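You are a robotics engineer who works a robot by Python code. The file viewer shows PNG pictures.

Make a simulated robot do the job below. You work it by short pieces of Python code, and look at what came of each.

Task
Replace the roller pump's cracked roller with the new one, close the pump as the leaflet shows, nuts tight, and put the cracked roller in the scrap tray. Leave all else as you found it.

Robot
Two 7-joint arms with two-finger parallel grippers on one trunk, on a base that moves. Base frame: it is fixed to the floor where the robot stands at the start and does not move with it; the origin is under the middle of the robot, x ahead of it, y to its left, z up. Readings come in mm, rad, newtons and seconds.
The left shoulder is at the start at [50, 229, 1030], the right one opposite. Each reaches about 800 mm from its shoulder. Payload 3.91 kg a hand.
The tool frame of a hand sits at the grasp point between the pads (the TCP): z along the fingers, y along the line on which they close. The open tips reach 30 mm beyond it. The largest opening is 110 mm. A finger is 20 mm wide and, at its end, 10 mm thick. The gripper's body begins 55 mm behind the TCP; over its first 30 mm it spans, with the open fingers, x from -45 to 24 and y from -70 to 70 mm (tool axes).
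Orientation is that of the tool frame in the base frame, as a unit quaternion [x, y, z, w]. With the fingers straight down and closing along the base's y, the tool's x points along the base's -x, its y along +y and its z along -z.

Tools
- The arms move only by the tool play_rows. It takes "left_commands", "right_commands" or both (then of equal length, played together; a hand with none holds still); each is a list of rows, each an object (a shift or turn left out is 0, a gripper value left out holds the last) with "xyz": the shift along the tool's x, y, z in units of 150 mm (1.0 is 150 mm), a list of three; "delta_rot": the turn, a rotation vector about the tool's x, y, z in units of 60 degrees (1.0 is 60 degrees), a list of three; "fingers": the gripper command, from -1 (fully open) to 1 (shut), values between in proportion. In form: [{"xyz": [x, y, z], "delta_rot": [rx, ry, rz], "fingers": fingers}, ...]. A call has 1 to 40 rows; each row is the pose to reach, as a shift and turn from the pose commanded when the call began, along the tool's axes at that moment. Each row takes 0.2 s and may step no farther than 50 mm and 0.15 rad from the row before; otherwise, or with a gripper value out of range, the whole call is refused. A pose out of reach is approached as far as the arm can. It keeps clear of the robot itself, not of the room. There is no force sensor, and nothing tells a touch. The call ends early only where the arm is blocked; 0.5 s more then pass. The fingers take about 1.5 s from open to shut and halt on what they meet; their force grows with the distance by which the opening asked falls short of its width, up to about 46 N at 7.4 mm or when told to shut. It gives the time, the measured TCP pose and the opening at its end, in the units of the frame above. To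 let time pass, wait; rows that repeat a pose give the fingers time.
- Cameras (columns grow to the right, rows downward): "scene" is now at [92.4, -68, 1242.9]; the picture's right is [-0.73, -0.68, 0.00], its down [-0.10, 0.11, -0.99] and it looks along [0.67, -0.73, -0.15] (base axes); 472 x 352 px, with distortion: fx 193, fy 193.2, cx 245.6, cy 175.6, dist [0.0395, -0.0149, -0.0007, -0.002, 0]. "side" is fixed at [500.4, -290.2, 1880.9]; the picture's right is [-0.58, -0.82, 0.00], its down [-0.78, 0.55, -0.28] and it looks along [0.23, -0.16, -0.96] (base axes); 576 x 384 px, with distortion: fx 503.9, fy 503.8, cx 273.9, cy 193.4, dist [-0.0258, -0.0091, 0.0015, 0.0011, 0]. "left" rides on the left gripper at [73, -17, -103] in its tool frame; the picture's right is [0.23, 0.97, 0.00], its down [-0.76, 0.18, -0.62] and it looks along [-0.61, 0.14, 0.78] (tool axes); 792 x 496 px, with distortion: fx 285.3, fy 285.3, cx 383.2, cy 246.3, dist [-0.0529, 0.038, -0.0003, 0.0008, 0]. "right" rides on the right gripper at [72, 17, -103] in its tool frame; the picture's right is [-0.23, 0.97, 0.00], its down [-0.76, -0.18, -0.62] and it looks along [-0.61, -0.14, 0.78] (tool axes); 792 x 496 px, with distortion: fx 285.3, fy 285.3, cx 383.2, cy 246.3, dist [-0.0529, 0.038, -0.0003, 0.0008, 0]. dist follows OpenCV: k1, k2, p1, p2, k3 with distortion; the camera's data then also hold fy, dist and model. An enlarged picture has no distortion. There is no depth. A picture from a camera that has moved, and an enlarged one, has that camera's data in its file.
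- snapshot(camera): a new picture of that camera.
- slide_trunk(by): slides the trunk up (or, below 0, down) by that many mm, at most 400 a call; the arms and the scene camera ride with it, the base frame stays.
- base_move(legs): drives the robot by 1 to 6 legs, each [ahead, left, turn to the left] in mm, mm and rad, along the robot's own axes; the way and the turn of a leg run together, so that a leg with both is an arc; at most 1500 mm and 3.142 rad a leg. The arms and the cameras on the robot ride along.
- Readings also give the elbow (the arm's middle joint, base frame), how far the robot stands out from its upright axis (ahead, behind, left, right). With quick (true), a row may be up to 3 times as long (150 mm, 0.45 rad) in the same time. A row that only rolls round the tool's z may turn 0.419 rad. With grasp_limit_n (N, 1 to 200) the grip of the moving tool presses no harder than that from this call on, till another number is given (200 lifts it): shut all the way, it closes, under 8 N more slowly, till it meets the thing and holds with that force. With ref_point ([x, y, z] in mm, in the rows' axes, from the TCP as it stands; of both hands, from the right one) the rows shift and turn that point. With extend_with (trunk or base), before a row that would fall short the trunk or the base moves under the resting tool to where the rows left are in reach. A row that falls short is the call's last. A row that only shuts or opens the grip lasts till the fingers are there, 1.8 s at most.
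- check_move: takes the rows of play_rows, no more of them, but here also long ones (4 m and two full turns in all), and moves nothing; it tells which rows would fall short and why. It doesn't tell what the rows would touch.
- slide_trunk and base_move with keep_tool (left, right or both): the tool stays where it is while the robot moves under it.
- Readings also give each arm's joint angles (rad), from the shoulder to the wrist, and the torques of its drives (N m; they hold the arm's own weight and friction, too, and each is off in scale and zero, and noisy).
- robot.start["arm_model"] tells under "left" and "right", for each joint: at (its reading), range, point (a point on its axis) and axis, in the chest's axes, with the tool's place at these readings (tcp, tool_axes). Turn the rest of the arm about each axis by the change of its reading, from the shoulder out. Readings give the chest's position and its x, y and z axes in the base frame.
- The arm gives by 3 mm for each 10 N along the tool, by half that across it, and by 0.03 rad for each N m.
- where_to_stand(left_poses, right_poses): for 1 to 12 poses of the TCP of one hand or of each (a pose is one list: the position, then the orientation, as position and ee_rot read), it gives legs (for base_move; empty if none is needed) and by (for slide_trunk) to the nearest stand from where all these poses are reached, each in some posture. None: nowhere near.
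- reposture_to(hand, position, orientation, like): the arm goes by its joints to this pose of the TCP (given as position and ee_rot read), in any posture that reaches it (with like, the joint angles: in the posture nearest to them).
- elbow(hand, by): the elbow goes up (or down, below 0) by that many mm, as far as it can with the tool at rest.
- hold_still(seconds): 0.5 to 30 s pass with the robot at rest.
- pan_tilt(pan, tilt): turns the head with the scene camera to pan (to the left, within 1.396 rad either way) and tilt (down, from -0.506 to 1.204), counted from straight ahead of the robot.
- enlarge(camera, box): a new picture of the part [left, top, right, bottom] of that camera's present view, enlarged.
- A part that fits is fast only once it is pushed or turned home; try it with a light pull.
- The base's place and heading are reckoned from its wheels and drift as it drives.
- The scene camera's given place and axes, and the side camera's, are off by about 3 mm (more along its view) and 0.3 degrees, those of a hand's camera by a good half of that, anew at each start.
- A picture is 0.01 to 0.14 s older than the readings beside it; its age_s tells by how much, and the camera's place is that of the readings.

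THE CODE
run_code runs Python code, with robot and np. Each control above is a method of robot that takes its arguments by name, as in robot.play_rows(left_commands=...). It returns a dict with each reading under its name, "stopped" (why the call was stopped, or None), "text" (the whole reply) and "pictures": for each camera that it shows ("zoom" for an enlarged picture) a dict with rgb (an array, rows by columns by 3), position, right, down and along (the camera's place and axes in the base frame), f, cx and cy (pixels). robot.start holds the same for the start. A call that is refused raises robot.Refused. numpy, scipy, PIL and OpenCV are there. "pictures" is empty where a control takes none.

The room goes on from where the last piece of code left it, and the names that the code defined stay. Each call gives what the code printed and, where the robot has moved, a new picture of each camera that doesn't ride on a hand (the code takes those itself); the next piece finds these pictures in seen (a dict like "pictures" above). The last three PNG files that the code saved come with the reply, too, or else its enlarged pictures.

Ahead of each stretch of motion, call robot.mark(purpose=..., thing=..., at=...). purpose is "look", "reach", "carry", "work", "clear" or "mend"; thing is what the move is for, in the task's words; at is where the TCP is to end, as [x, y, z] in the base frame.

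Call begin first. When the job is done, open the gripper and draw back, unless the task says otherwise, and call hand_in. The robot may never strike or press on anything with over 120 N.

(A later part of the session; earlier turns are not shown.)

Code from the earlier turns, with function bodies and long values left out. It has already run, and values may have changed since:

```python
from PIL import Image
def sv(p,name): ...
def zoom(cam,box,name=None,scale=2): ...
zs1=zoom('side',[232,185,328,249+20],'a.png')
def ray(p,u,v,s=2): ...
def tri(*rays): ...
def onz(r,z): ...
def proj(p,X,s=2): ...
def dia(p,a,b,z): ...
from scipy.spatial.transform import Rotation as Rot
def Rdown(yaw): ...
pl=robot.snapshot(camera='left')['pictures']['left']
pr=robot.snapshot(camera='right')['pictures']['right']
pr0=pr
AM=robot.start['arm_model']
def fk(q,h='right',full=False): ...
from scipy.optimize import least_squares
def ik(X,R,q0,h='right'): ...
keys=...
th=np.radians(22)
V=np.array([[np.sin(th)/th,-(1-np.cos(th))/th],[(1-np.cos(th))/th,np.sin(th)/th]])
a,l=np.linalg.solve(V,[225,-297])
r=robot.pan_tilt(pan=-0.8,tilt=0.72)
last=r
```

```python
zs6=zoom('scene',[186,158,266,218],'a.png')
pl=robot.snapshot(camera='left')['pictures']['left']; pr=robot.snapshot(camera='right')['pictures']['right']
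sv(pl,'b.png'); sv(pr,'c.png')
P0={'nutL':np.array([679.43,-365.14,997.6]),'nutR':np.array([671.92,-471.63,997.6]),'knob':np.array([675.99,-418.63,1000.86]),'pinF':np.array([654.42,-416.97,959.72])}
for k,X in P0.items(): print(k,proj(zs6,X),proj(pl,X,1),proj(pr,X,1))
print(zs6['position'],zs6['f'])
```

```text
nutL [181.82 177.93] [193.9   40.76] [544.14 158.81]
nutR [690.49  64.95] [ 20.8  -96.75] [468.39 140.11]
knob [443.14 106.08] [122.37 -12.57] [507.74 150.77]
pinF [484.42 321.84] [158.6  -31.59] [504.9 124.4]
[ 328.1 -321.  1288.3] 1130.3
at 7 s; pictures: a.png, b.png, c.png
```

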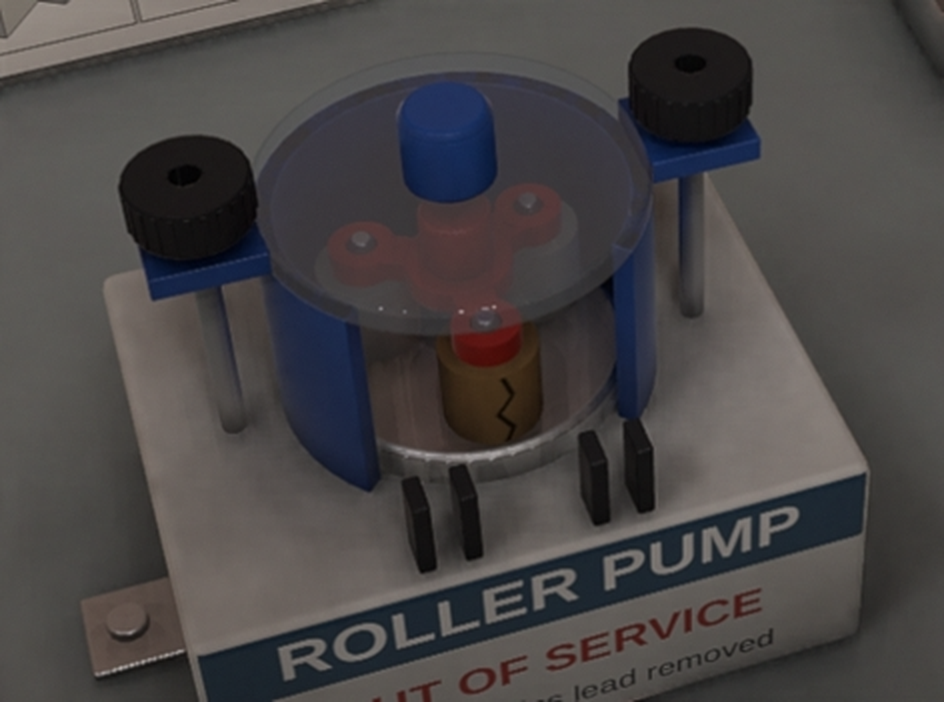

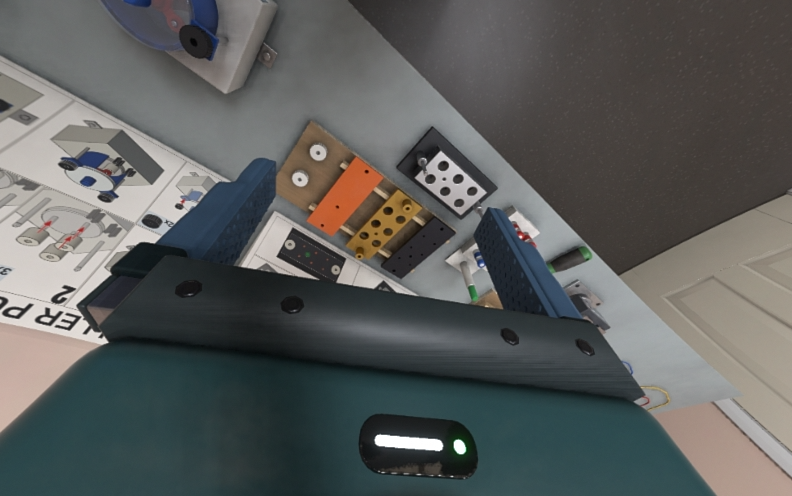

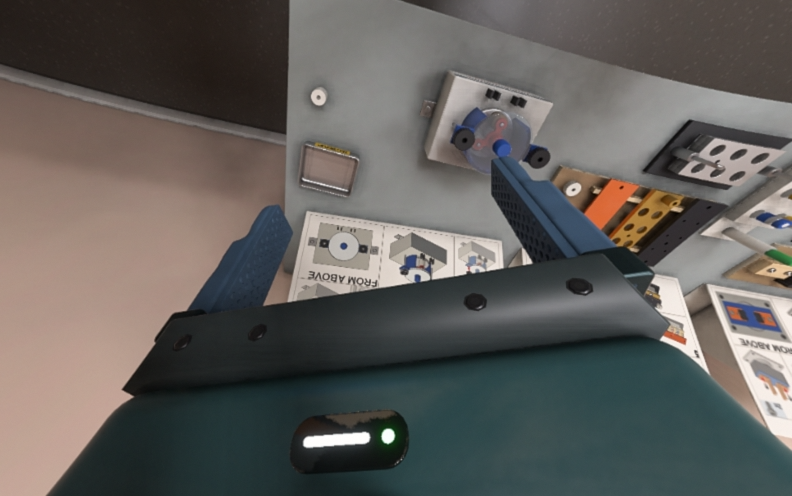

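```python
print(last['right_position'],last['right_ee_rot'],last['right_joint torques'])
class S: pass
st=S(); st.X=np.array([646.0,-583.7,1253.6]); st.yaw=np.degrees(0.382); st.w=110.0
LOG=[]
def fcmd(w): return float(np.clip(1-2*w/110.,-1,1))
def mkrows(poses):
    R0=Rdown(st.yaw); rows=[]
    for X,yaw,w in poses:
        row={'xyz':[float(v) for v in R0.inv().apply(np.array(X)-st.X)/150.],'delta_rot':[0.,0.,float(-(yaw-st.yaw)/60.)]}
        if w is not None: row['fingers']=fcmd(w)
        rows.append(row)
    return rows
def meas(r):
    R=Rot.from_quat(r['right_ee_rot']); M=R.as_matrix()
    yaw=np.degrees(np.arctan2(-M[1,0],-M[0,0])); yaw=st.yaw+(yaw-st.yaw+180)%360-180
    return np.array(r['right_position']),yaw,M[:2,2]*1000
def report(r):
    X,yaw,tilt=meas(r)
    print('t',r['t'],'stopped',r['stopped'],'| pos',X,'err',X-st.X,'yaw %.2f (%.2f)'%(yaw,yaw-st.yaw),'tilt mrad',tilt,'w',r['right_width'],'\n   q',np.array(r['right_joint angles']),'tau',np.array(r['right_joint torques']),'chest z',r['chest position'][2])
def play(poses,check=False,**kw):
    global last
    rows=mkrows(poses)
    if check:
        r=robot.check_move(right_commands=rows); print(len(rows),'rows:',r['text']); return r
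    r=robot.play_rows(right_commands=rows,**kw); last=r
    st.X=np.array(poses[-1][0],float); st.yaw=poses[-1][1]
    ws=[p[2] for p in poses if p[2] is not None]
    if ws: st.w=ws[-1]
    LOG.append((st.X.copy(),st.yaw,st.w,{k:v for k,v in r.items() if k!='pictures'}))
    report(r)
    if r['stopped']: print(r['text'])
    return r
def path(wps,v=42.,wv=8.2,rad=25.,w=None,wat=0.0,vend=None,ramp=2.0):
    """wps: list of (x,y,z,yaw[,vmax of the leg]); corners rounded; returns poses"""
    P=[np.r_[st.X,st.yaw]]+[np.array(p[:4],float) for p in wps]
    VM=[p[4] if len(p)>4 else v for p in wps]
    D=[];DV=[]
    cur=P[0]
    for i in range(1,len(P)):
        if i<len(P)-1:
            l0=np.linalg.norm(P[i][:3]-P[i-1][:3]); l1=np.linalg.norm(P[i+1][:3]-P[i][:3])
            a=P[i]+(P[i-1]-P[i])*min(rad/max(l0,1e-6),0.45); b=P[i]+(P[i+1]-P[i])*min(rad/max(l1,1e-6),0.45)
            for t in np.linspace(0,1,60,endpoint=False): D.append(cur+(a-cur)*t); DV.append(VM[i-1])
            for t in np.linspace(0,1,40,endpoint=False): D.append((1-t)**2*a+2*t*(1-t)*P[i]+t*t*b); DV.append(VM[i-1]*(1-t)+VM[i]*t)
            cur=b
        else:
            for t in np.linspace(0,1,61): D.append(cur+(P[i]-cur)*t); DV.append(VM[i-1])
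    D=np.array(D); DV=np.array(DV)
    ds=np.maximum(np.linalg.norm(np.diff(D[:,:3],axis=0),axis=1)/DV[:-1],np.abs(np.diff(D[:,3]))/wv)+1e-9
    s=np.r_[0,np.cumsum(ds)]; L=s[-1]
    n=max(2,int(np.ceil(L+ramp)))
    tt=np.linspace(0,n,n*50+1); vv=np.minimum(1,np.minimum(tt,n-tt)/ramp+1e-9) if ramp>0 else np.ones_like(tt)
    cs=np.r_[0,np.cumsum((vv[1:]+vv[:-1])/2)]; cs=cs/cs[-1]*L
    out=[]
    for k in range(1,n+1):
        sk=cs[k*50]; p=np.array([np.interp(sk,s,D[:,j]) for j in range(4)])
        out.append((p[:3],float(p[3]),w if (w is not None and k/n>wat) else None))
    return out
def rollposes(yaw,step=23.,w=None):
    d=yaw-st.yaw; n=max(1,int(np.ceil(abs(d)/step)))
    return [(st.X.copy(),st.yaw+d*k/n,w) for k in range(1,n+1)]
def grip(w,**kw): return play([(st.X.copy(),st.yaw,w)],**kw)
nR=P0['nutR']; nL=P0['nutL']
play(path([(668,-490,1100,-60),(672,-471.6,1050,-100)],w=42),check=True)
ps=path([(668,-490,1100,-60),(672,-471.6,1018,-100)],w=42)
ps+=[(np.array([672,-471.6,1018]),-100+20*k,None) for k in range(1,17)]
play(ps,check=True)
```

```text
[646.9, -583.4, 1253.5] [-0.189, 0.982, 0.0, 0.0] [2.67, 9.38, 4.35, -3.93, 0.11, 0.02, 0.0]
17 rows: every row is in reach
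33 rows: every row is in reach
at 7 s; pictures: scene, side
```

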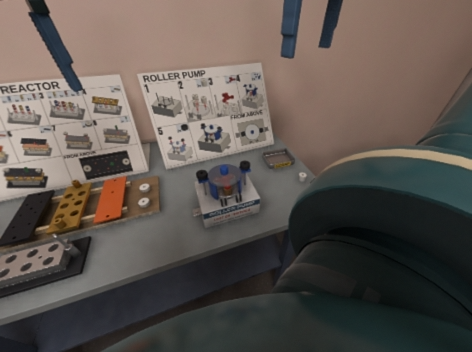

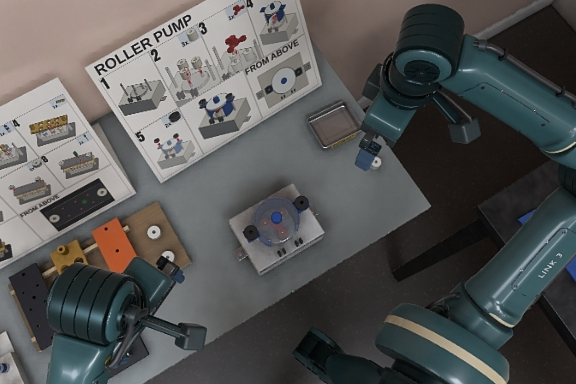

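```python
h0a=zoom('right',[425,80,557,162+10],'a.png',1.5)
h0b=zoom('right',[235,175,335,245],'b.png',1.5)
h0c=zoom('right',[270,75,402,158],'c.png',1.5)
for p in (h0a,h0b,h0c): print({k:v for k,v in p.items() if k!='rgb'},p['rgb'].shape)
print(repr(h0a['right'].tolist()))
```

```text
{'position': array([ 573.2, -594.4, 1357.4]), 'right': array([-0.15,  0.99, -0.  ]), 'down': array([0.77, 0.12, 0.62]), 'along': array([ 0.62,  0.09, -0.78]), 'f': 1502.7, 'cx': -179.7, 'cy': 890.8, 'age_s': 0.025} (498, 792, 3)
{'position': array([ 573.2, -594.4, 1357.4]), 'right': array([-0.15,  0.99, -0.  ]), 'down': array([0.77, 0.12, 0.62]), 'along': array([ 0.62,  0.09, -0.78]), 'f': 2001.3, 'cx': 1092.9, 'cy': 507.4, 'age_s': 0.025} (498, 792, 3)
{'position': array([ 573.2, -594.4, 1357.4]), 'right': array([-0.15,  0.99, -0.  ]), 'down': array([0.77, 0.12, 0.62]), 'along': array([ 0.62,  0.09, -0.78]), 'f': 1660.4, 'cx': 676.4, 'cy': 1014.5, 'age_s': 0.025} (498, 792, 3)
[-0.1503, 0.9887, -0.0002]
at 7 s; pictures: a.png, b.png, c.png
```

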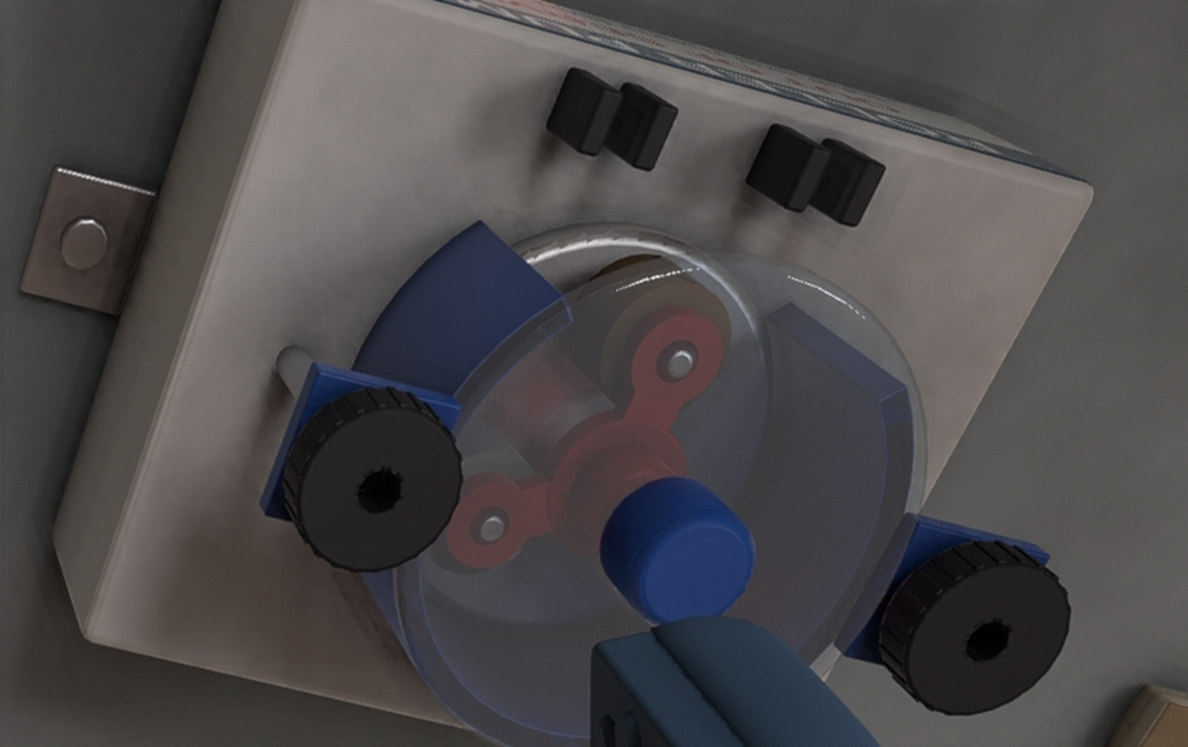

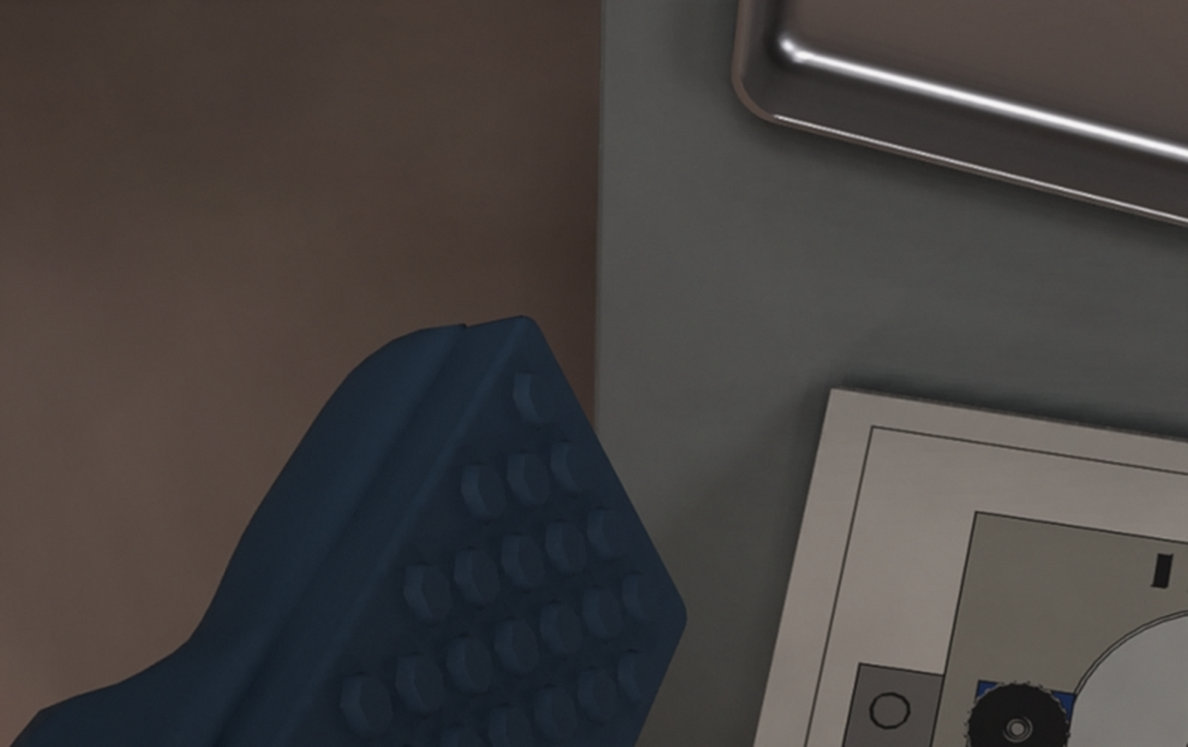

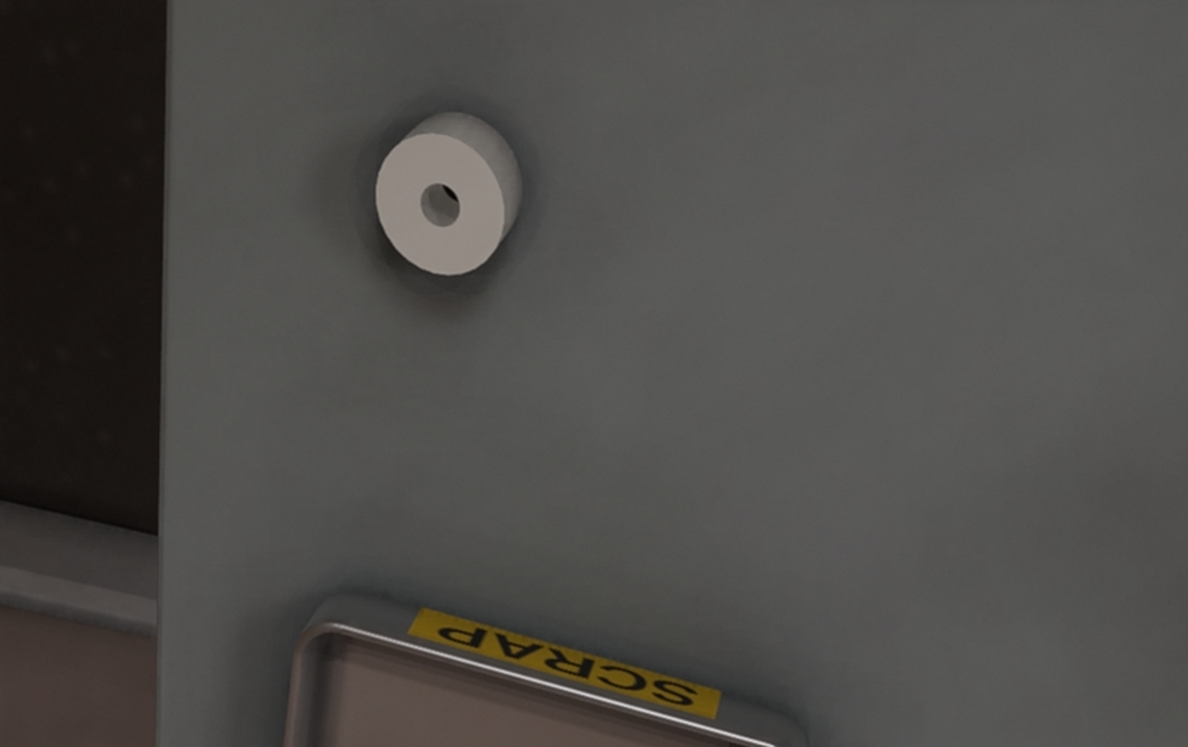

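```python
state0=dict(last)
robot.mark(purpose='reach',thing='right nut',at=[672,-471.6,1018])
r=play(path([(670,-478,1100,-70),(672,-471.6,1045,-100)],w=42,rad=40))
def hsnap(name=None):
    p=robot.snapshot(camera='right')['pictures']['right']
    if name: sv(p,name)
    return p
def zoomat(cam,ref,X,hw,name=None,scale=1.5):
    u,v=proj(ref,X,1); H,W=ref['rgb'].shape[:2]; hh=hw*H/W
    u=np.clip(u,hw,W-hw); v=np.clip(v,hh,H-hh)
    return zoom(cam,[int(u-hw),int(v-hh),int(u+hw),int(v+hh)],name,scale)
h1=hsnap('a.png'); h1z=zoomat('right',h1,nR,90,'b.png'); h1k=zoomat('right',h1,(676,-418,985),110,'c.png')
print(proj(h1z,nR,1.5))
```

```text
t 10.5 stopped None | pos [ 670.7 -471.9 1045.5] err [-1.3 -0.3  0.5] yaw -100.30 (-0.30) tilt mrad [-1.53 -1.28] w 42.1 
   q [-0.13  2.37  0.11  2.11  2.26 -1.15  2.61] tau [ 5.93  6.33  3.72 -4.08  0.04  0.02 -0.03] chest z 1127.7
[594.84 380.34]
at 11 s; pictures: scene, side, a.png, b.png, c.png
```

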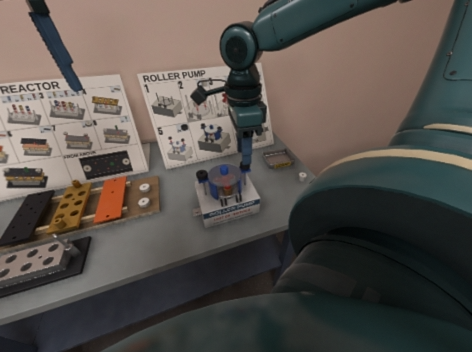

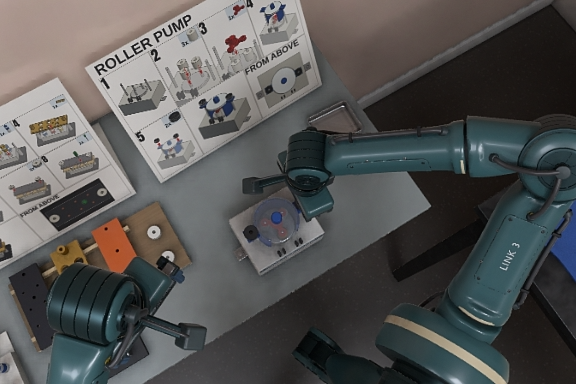

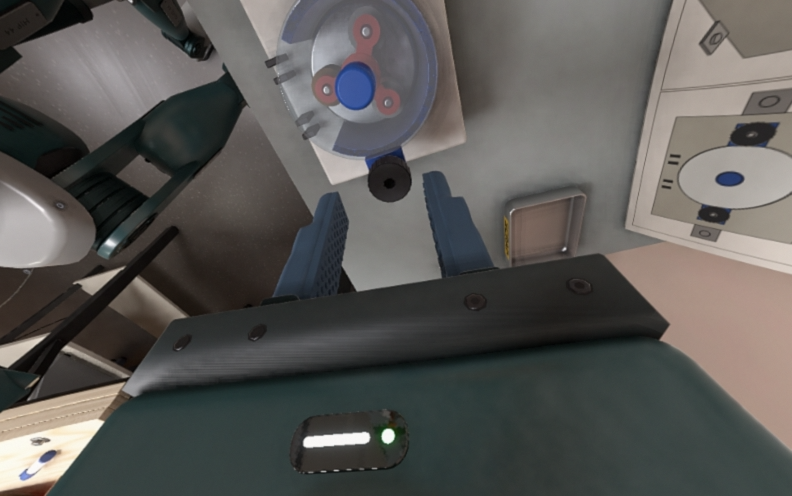

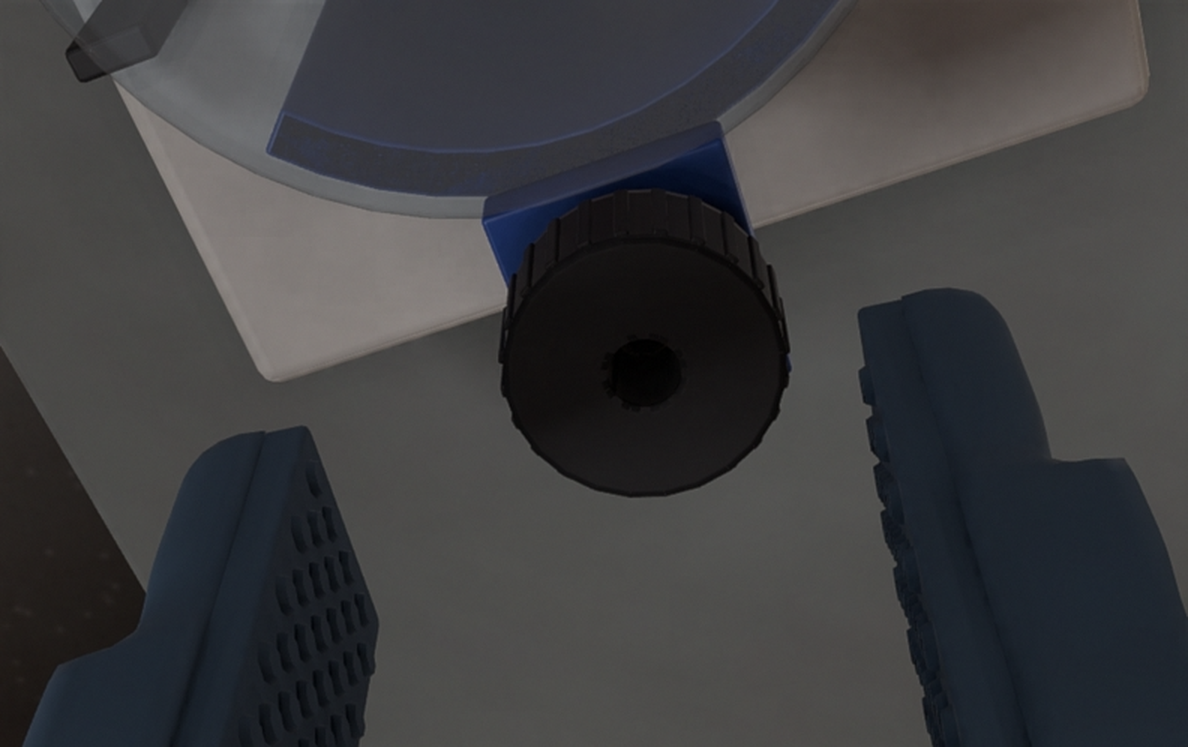

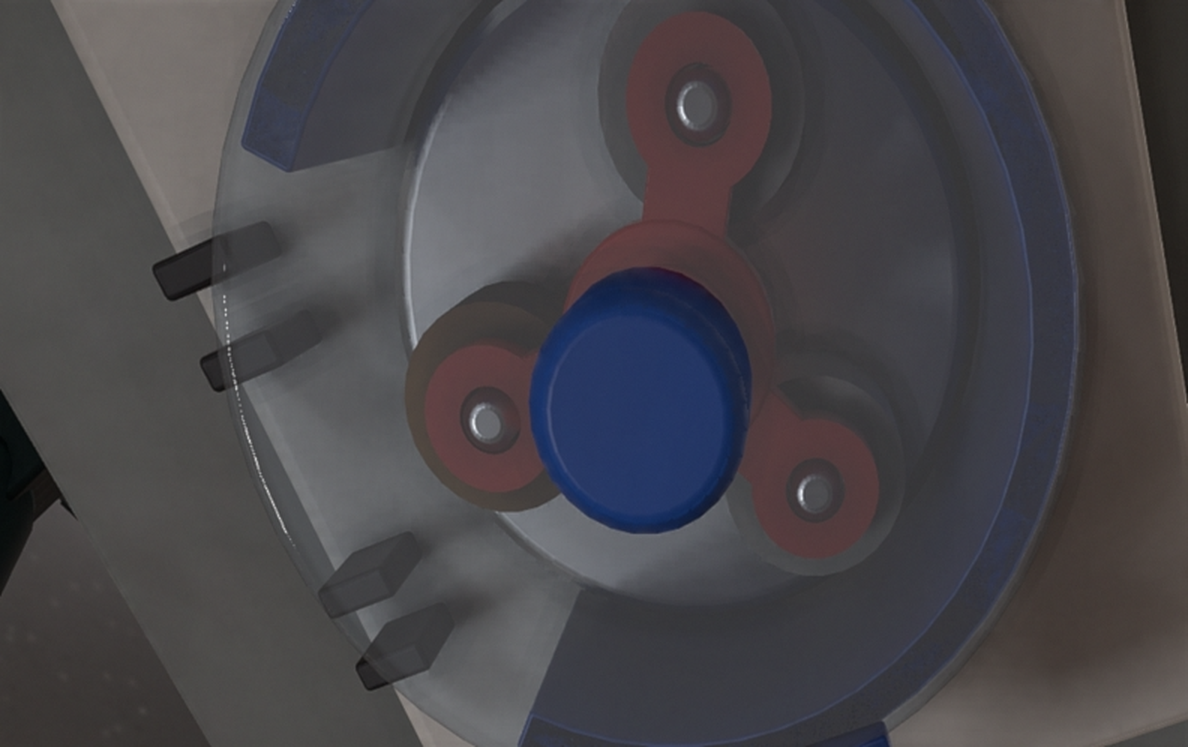

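```python
def camR(p): return np.array([p['right'],p['down'],p['along']]).T
for p,s in ((pr0,robot.start),(h0a,state0),(h1z,last)):
    R=Rot.from_quat(s['right_ee_rot']).as_matrix()
    print(np.round(R.T@(p['position']-np.array(s['right_position'])),2).tolist(),np.round(R.T@camR(p),4).T.tolist())
MR=np.mean([Rot.from_quat(s['right_ee_rot']).as_matrix().T@camR(p) for p,s in ((pr0,robot.start),(h0a,state0),(h1z,last))],0); MR=Rot.from_matrix(MR).as_matrix()
MT=np.mean([Rot.from_quat(s['right_ee_rot']).as_matrix().T@(p['position']-np.array(s['right_position'])) for p,s in ((pr0,robot.start),(h0a,state0),(h1z,last))],0)
def tray(p,u,v,s=1.5,MR_=None,MT_=None):
    q=dict(p); M=MR if MR_ is None else MR_
    q['position']=MT if MT_ is None else MT_; q['right'],q['down'],q['along']=M.T
    return ray(q,u,v,s)
for nm,p,uv in [('L near 42',h1z,(306,427)),('L far 42',h1z,(379,625)),('R near 42',h1z,(859,308)),('L near 110',h0b,(531,317)),('L far 110',h0b,(687,612)),('R near 110',h0a,(593,645))]:
    print(nm,onz(tray(p,*uv),30))
print('nutR',onz(ray(h1z,644,372,1.5),997.6),tri(ray(h1z,644,372,1.5),ray(h0a,380,490,1.5)))
print('knob',tri(ray(h1k,634,425,1.5),ray(h0a,695,571,1.5)),'pinF',tri(ray(h1k,486,423,1.5),ray(h0a,681,362,1.5)),'pinR',tri(ray(h1k,815,493,1.5),ray(h0a,492,528,1.5)))
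for uv in [(486,423),(815,493),(696,104)]: print(onz(ray(h1k,*uv,1.5),959.7))
zs7=zoom('scene',[215,140,275,185],'a.png')
print(proj(zs7,nR), [proj(zs7,meas(last)[0]+Rdown(meas(last)[1]).apply(d)) for d in ([10,21,30],[-10,21,30],[10,-21,30],[-10,-21,30])])
```

```text
[71.1, 18.0, -103.2] [[-0.2277, 0.9737, 0.0001], [-0.7615, -0.178, -0.6233], [-0.6069, -0.1421, 0.782]]
[72.52, 17.14, -103.9] [[-0.2274, 0.9739, 0.0002], [-0.7624, -0.1779, -0.6221], [-0.6058, -0.1417, 0.783]]
[72.59, 18.76, -102.74] [[-0.2249, 0.9743, 0.0014], [-0.7631, -0.1753, -0.622], [-0.6059, -0.1409, 0.783]]
L near 42 [  9.5  -20.84  30.  ]
L far 42 [ -9.79 -20.83  30.  ]
R near 42 [ 9.53 23.33 30.  ]
L near 110 [  9.65 -54.42  30.  ]
L far 110 [ -9.25 -54.42  30.  ]
R near 110 [ 9.25 57.02 30.  ]
nutR [ 676.21 -472.61  997.6 ] (array([ 674.75, -474.76,  992.19]), [0.62, 0.62])
knob (array([ 678.45, -421.37,  995.45]), [0.55, 0.55]) pinF (array([ 656.76, -419.2 ,  954.94]), [0.68, 0.68]) pinR (array([ 688.39, -440.77,  955.05]), [0.62, 0.62])
[ 658.41 -419.24  959.7 ]
[ 689.24 -440.2   959.7 ]
[ 691.96 -403.07  959.7 ]
[469.02 366.34] [array([380.6 , 209.95]), array([503.81, 192.85]), array([440.93, 369.08]), array([572.1 , 349.56])]
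at 11 s; pictures: a.png
```

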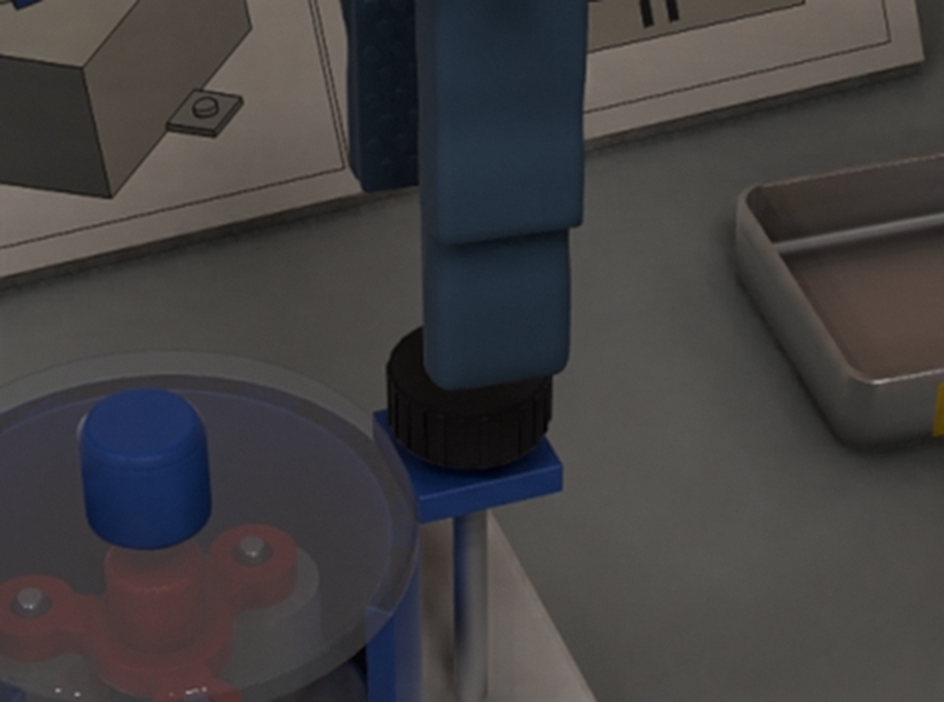

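```python
from PIL import ImageDraw
dC=np.array([0.9,-1.1,-1.6])
def overlay(p,curves,name,s=2,gain=1.0):
    a=np.clip(255*(p['rgb']/255.)**(1/gain),0,255).astype(np.uint8)
    im=Image.fromarray(a); im=im.resize((int(im.width*s),int(im.height*s)),Image.LANCZOS); d=ImageDraw.Draw(im)
    for c,col in curves:
        d.line([tuple(proj(p,X,s)) for X in c],fill=col,width=1)
    im.save(name)
def circ(c,r,n=72): return [np.array(c)+r*np.array([np.cos(a),np.sin(a),0]) for a in np.linspace(0,2*np.pi,n+1)]
def fingers(X,yaw,w):
    out=[]
    for sg in (1,-1):
        y0=sg*(w/2+1); y1=sg*(w/2+10)
        for y in (y0,y1): out.append(([X+Rdown(yaw).apply(d) for d in ([10,y,5],[10,y,30],[-10,y,30],[-10,y,5])],'yellow'))
    return out
# camera-derived tool pose
def toolpose(p):
    R=camR(p)@MR.T; return p['position']-R@MT,R
print(MT,toolpose(h1z)[0],toolpose(h0a)[0],toolpose(pr0)[0])
for zt in (48,50,52,54):
    o,d=tray(h1z,644,372,MT_=MT+dC); Xt=onz((o,d),zt); print(zt,Xt,st.X+Rdown(-100.3).apply(Xt))
o,d=tray(h1z,644,372,MT_=MT+dC); Xn=st.X+Rdown(-100.3).apply(onz((o,d),50))
overlay(zs7,fingers(st.X,-100.3,42)+[(circ(Xn,13),'red')],'a.png',2.5,1.6)
```

```text
[  72.07   17.97 -103.28] [ 671.65 -471.5  1044.91] [ 646.75 -584.36 1254.08] [ 286.47 -422.93 1153.8 ]
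48 [-0.45  3.48 48.  ] [ 675.34 -472.66  997.  ]
50 [-1.41  3.3  50.  ] [ 675.   -473.58  995.  ]
52 [-2.37  3.13 52.  ] [ 674.65 -474.49  993.  ]
54 [-3.33  2.95 54.  ] [ 674.31 -475.41  991.  ]
at 11 s; pictures: a.png
```

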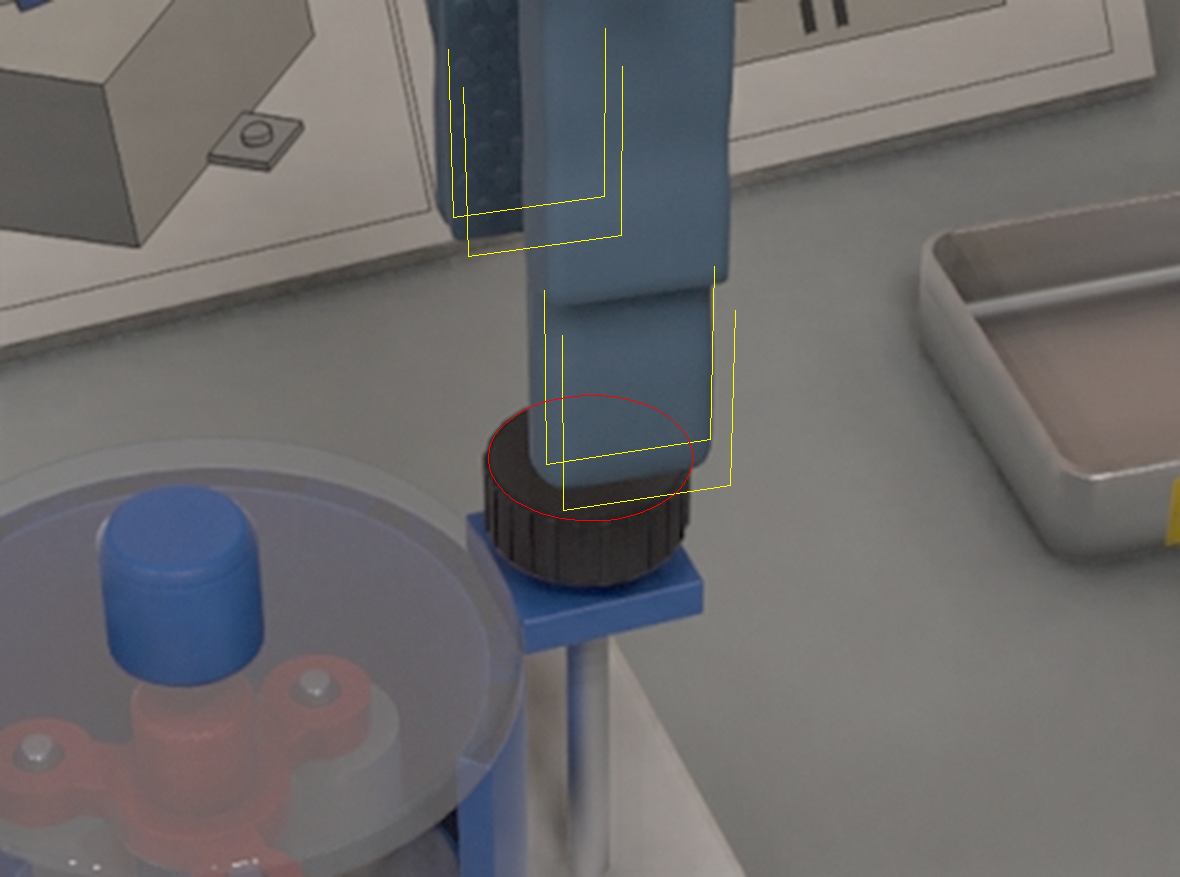

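```python
robot.mark(purpose='reach',thing='right nut',at=[674.8,-474.2,1015.5])
r=play(path([(674.8,-474.2,1030,-100),(674.8,-474.2,1015.5,-100)],v=16,rad=6,w=36,ramp=1.5))
h2=hsnap(); h2z=zoomat('right',h2,(674.8,-474.2,993.5),75,'a.png'); h2k=zoomat('right',h2,(678,-421,975),120,'b.png')
zs8=zoom('scene',[215,150,275,195])
overlay(zs8,fingers(st.X,-100.3,36)+[(circ((674.8,-474.2,993.5),13),'red')],'c.png',2.5,1.6)
print(toolpose(h2z)[0])
```

```text
t 11.6 stopped None | pos [ 675.  -473.7 1015.7] err [0.2 0.5 0.2] yaw -100.30 (-0.30) tilt mrad [-3.07 -2.56] w 36.5 
   q [-0.19  2.35  0.08  2.13  2.2  -1.07  2.64] tau [ 6.01  6.43  3.71 -3.82  0.07  0.08  0.04] chest z 1127.7
[ 674.71 -472.68 1015.41]
at 12 s; pictures: scene, side, a.png, b.png, c.png
```

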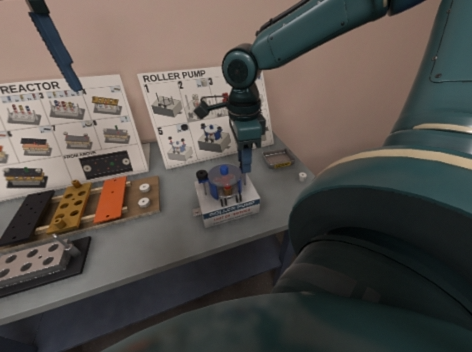

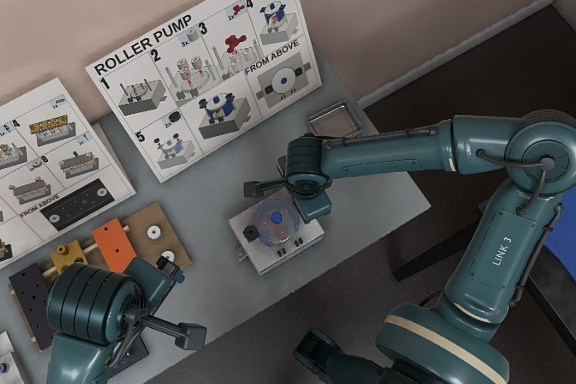

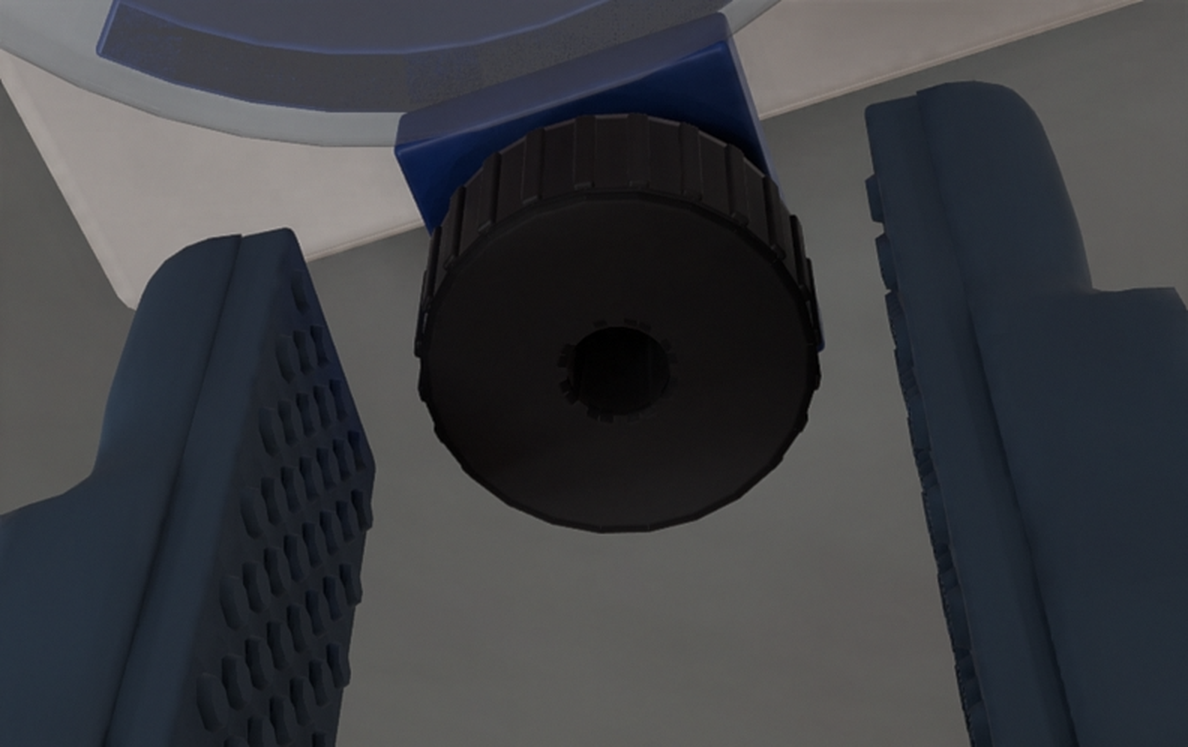

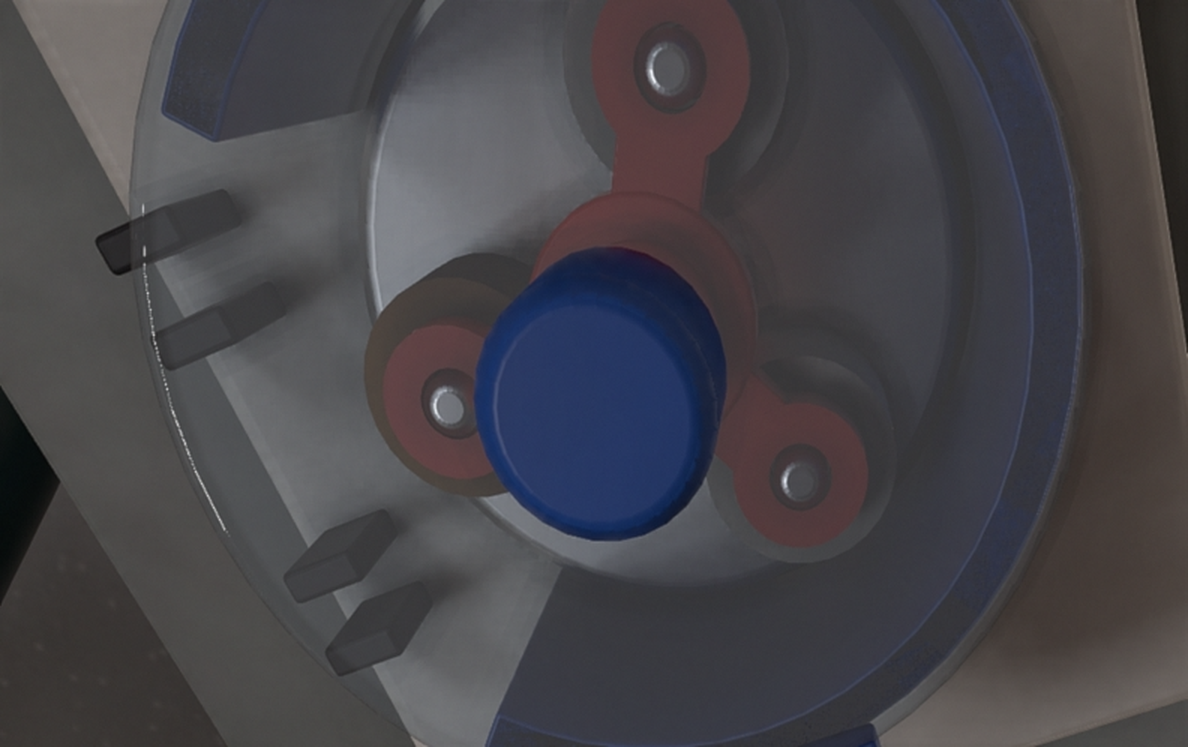

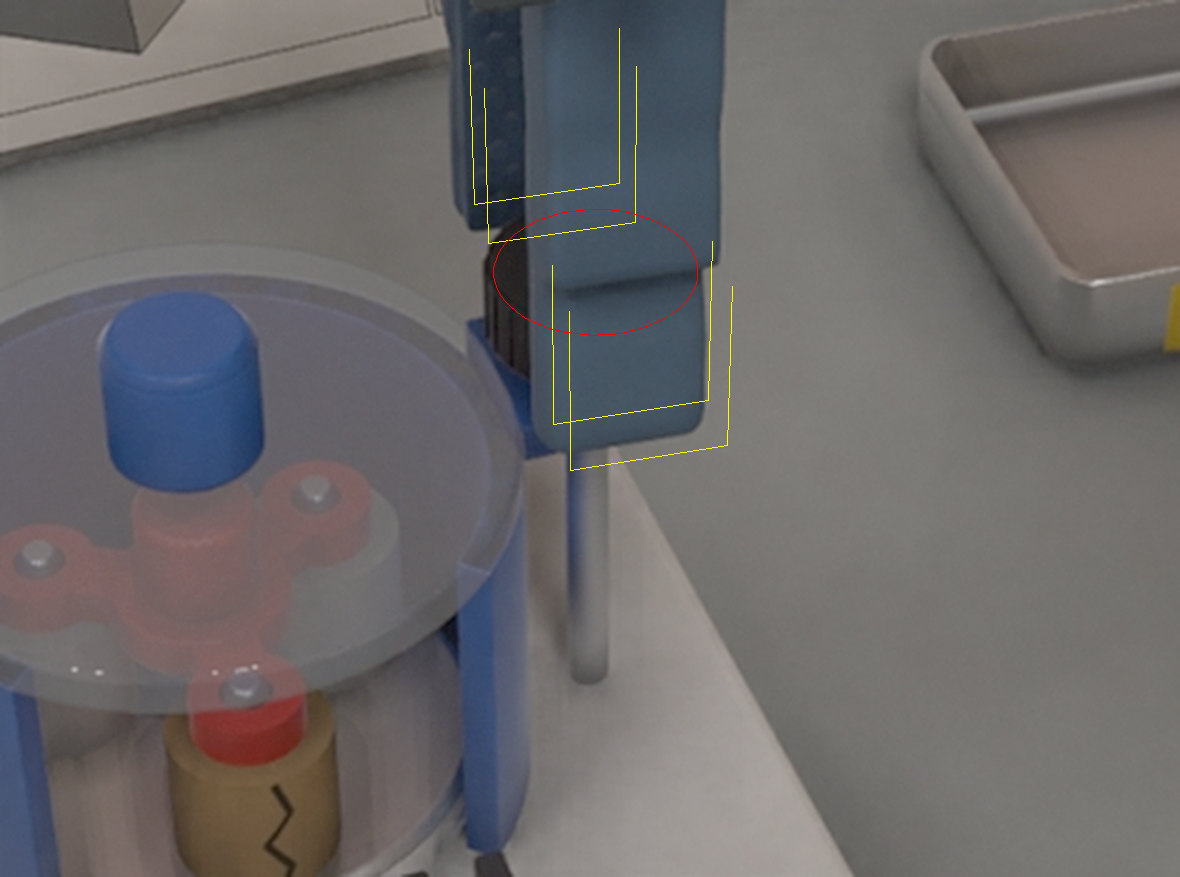

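```python
def fitc(P):
    P=np.array(P)[:,:2]; A=np.c_[2*P,np.ones(len(P))]; b=(P**2).sum(1); s=np.linalg.lstsq(A,b,rcond=None)[0]
    r=np.sqrt(s[2]+s[0]**2+s[1]**2); return s[:2],2*r,np.std(np.linalg.norm(P-s[:2],axis=1))
def tp(p,uv,z,s=1.5): return onz(tray(p,*uv,s,MT_=MT+dC),z)
for z in (20,22,24):
    print(z,'hole',tp(h2z,(620,369),z),fitc([tp(h2z,uv,z) for uv in [(418,372),(820,372),(620,192),(620,533),(500,508),(742,498)]]))
for nm,uv in [('Ln',(291,229)),('Lf',(375,470)),('Rn',(866,107))]: print(nm,tp(h2z,uv,30))
for z in (56,58,60,62):
    Pn=np.array([tp(h2k,uv,z) for uv in [(447,407),(799,481),(668,69)]]); print(z,fitc(Pn))
for z in (85,87,89,91):
    Pn=np.array([tp(h1k,uv,z) for uv in [(486,423),(815,493),(696,104)]]); print(z,fitc(Pn))
print(fitc([onz(ray(zs1,*uv),959.7) for uv in [(598,426),(436,339),(594,246)]]))
```

```text
20 hole [ 0.06  0.85 20.  ] (array([-0.21,  0.62]), np.float64(25.694374985977372), np.float64(0.18754916421093895))
22 hole [-1.11  0.59 22.  ] (array([-1.38,  0.36]), np.float64(26.10588478780724), np.float64(0.19055286908564206))
24 hole [-2.28  0.34 24.  ] (array([-2.55,  0.1 ]), np.float64(26.51739458963711), np.float64(0.1935565739603455))
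Ln [  9.64 -19.34  30.  ]
Lf [ -9.96 -19.42  30.  ]
Rn [ 9.55 19.23 30.  ]
56 (array([53.11, -4.71]), np.float64(43.30645118984358), np.float64(4.78848169866233e-14))
58 (array([52.86, -4.98]), np.float64(43.84482562799468), np.float64(4.355999805660702e-14))
60 (array([52.61, -5.25]), np.float64(44.3832000661459), np.float64(7.840155721337506e-14))
62 (array([52.37, -5.52]), np.float64(44.92157450429691), np.float64(9.39959687352353e-15))
85 (array([52.11, -1.97]), np.float64(43.33064174325654), np.float64(9.890336306082087e-14))
87 (array([51.89, -2.16]), np.float64(43.78704548445448), np.float64(1.3450356907185972e-13))
89 (array([51.67, -2.36]), np.float64(44.24344922565282), np.float64(5.111464876228723e-14))
91 (array([51.45, -2.56]), np.float64(44.6998529668509), np.float64(1.5485919901226004e-13))
(array([ 675.87, -419.18]), np.float64(43.76489262596273), np.float64(7.198227657195838e-11))
at 12 s; pictures: none, as the robot has not moved
```

```python
NR=np.array([675.3,-474.9,1015.6])
robot.mark(purpose='work',thing='right nut',at=NR.tolist())
r=play([(NR,-100,32),(NR,-100,0)])
h3z=zoomat('right',h2,(674.8,-474.2,993.5),75,'a.png')
r=play([(NR,-100+d,None) for d in (6,18,38,60,83,106,129,150,160)])
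h4=hsnap('b.png'); h4z=zoom('right',[310,165,460,259],'c.png',1.5)
```

```text
t 12.7 stopped None | pos [ 674.4 -474.5 1015.4] err [-0.9  0.4 -0.2] yaw -100.30 (-0.30) tilt mrad [-3.07 -2.56] w 24.8 
   q [-0.19  2.35  0.08  2.13  2.2  -1.07  2.63] tau [ 5.54  6.88  3.81 -4.19 -0.05 -0.02 -0.04] chest z 1127.7
t 14.9 stopped None | pos [ 674.3 -474.6 1015.8] err [-1.   0.3  0.2] yaw 59.84 (-0.16) tilt mrad [-1.47 -5.46] w 24.8 
   q [-0.35  2.    0.43  2.13  1.94 -1.41  0.03] tau [ 5.95  7.81  5.61 -4.08 -0.41  0.45 -0.03] chest z 1127.9
at 15 s; pictures: scene, side, a.png, b.png, c.png
```

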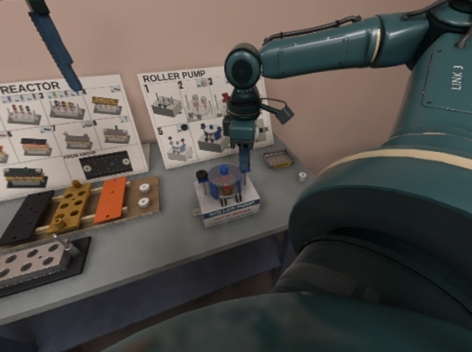

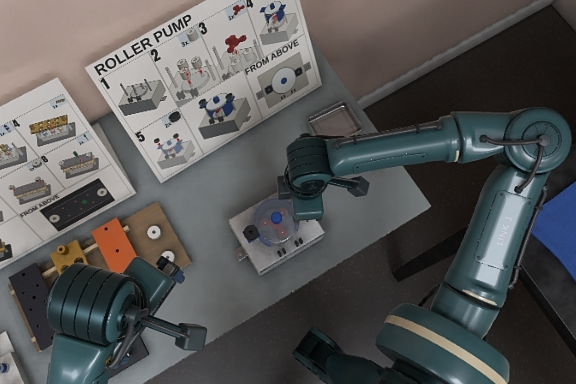

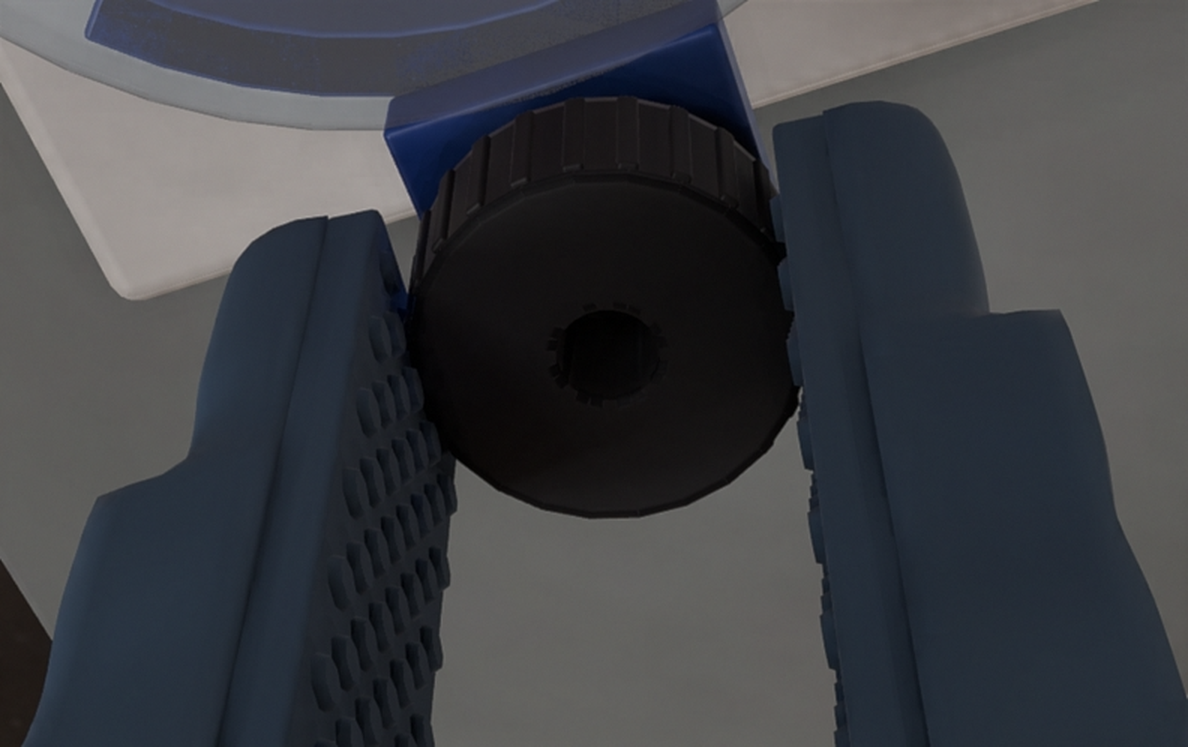

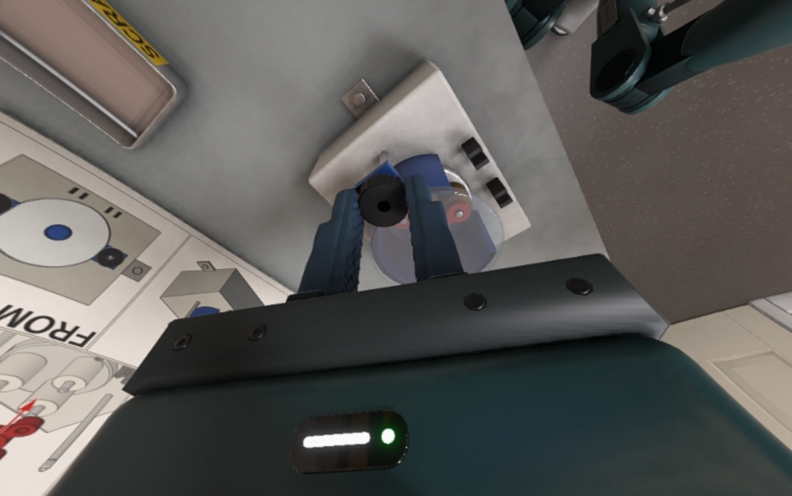

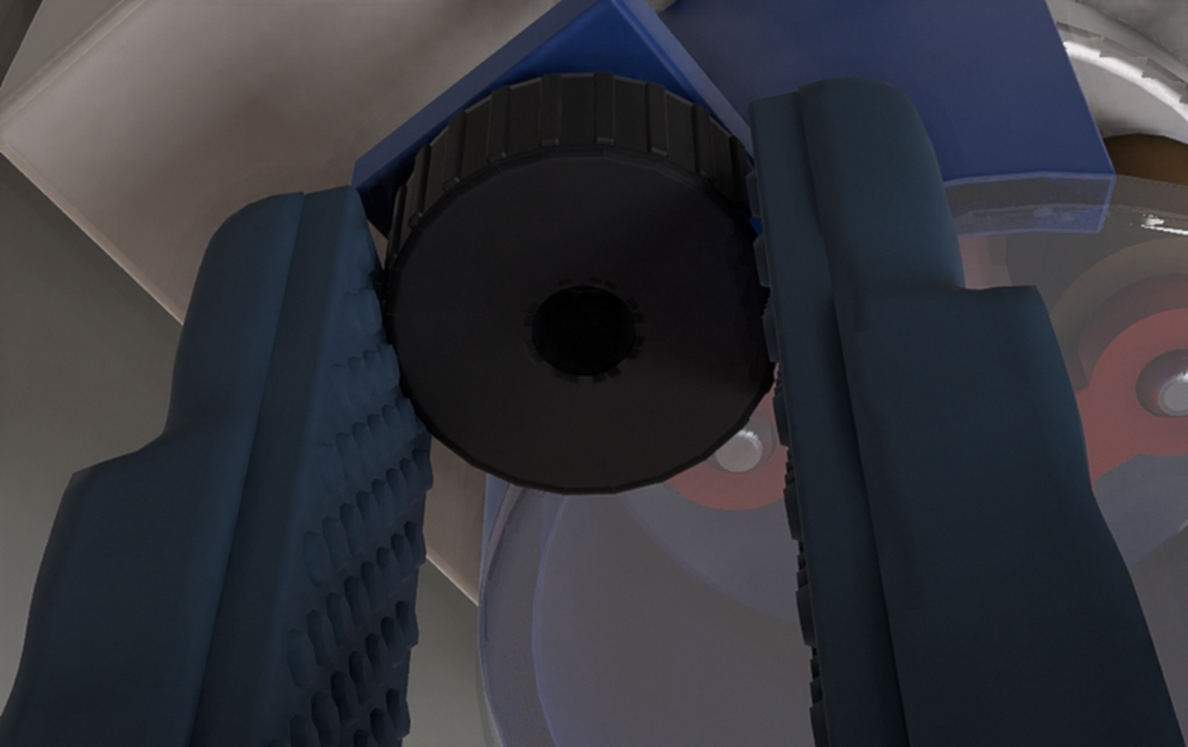

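```python
zs9=zoom('scene',[222,155,268,190],'b.png')
r=play(rollposes(220))
h5=hsnap(); h5z=zoom('right',[310,165,460,259],'a.png',1.5)
zs10=zoom('scene',[222,155,268,190],'c.png')
```

```text
t 16.7 stopped None | pos [ 675.5 -475.1 1015.8] err [ 0.2 -0.2  0.2] yaw 219.88 (-0.12) tilt mrad [1.2  2.56] w 24.8 
   q [-0.5   1.9   0.64  2.13  1.87 -1.52 -2.72] tau [ 5.04  7.66  4.7  -2.14 -0.02  0.12 -0.07] chest z 1128.0
at 17 s; pictures: scene, side, b.png, a.png, c.png
```

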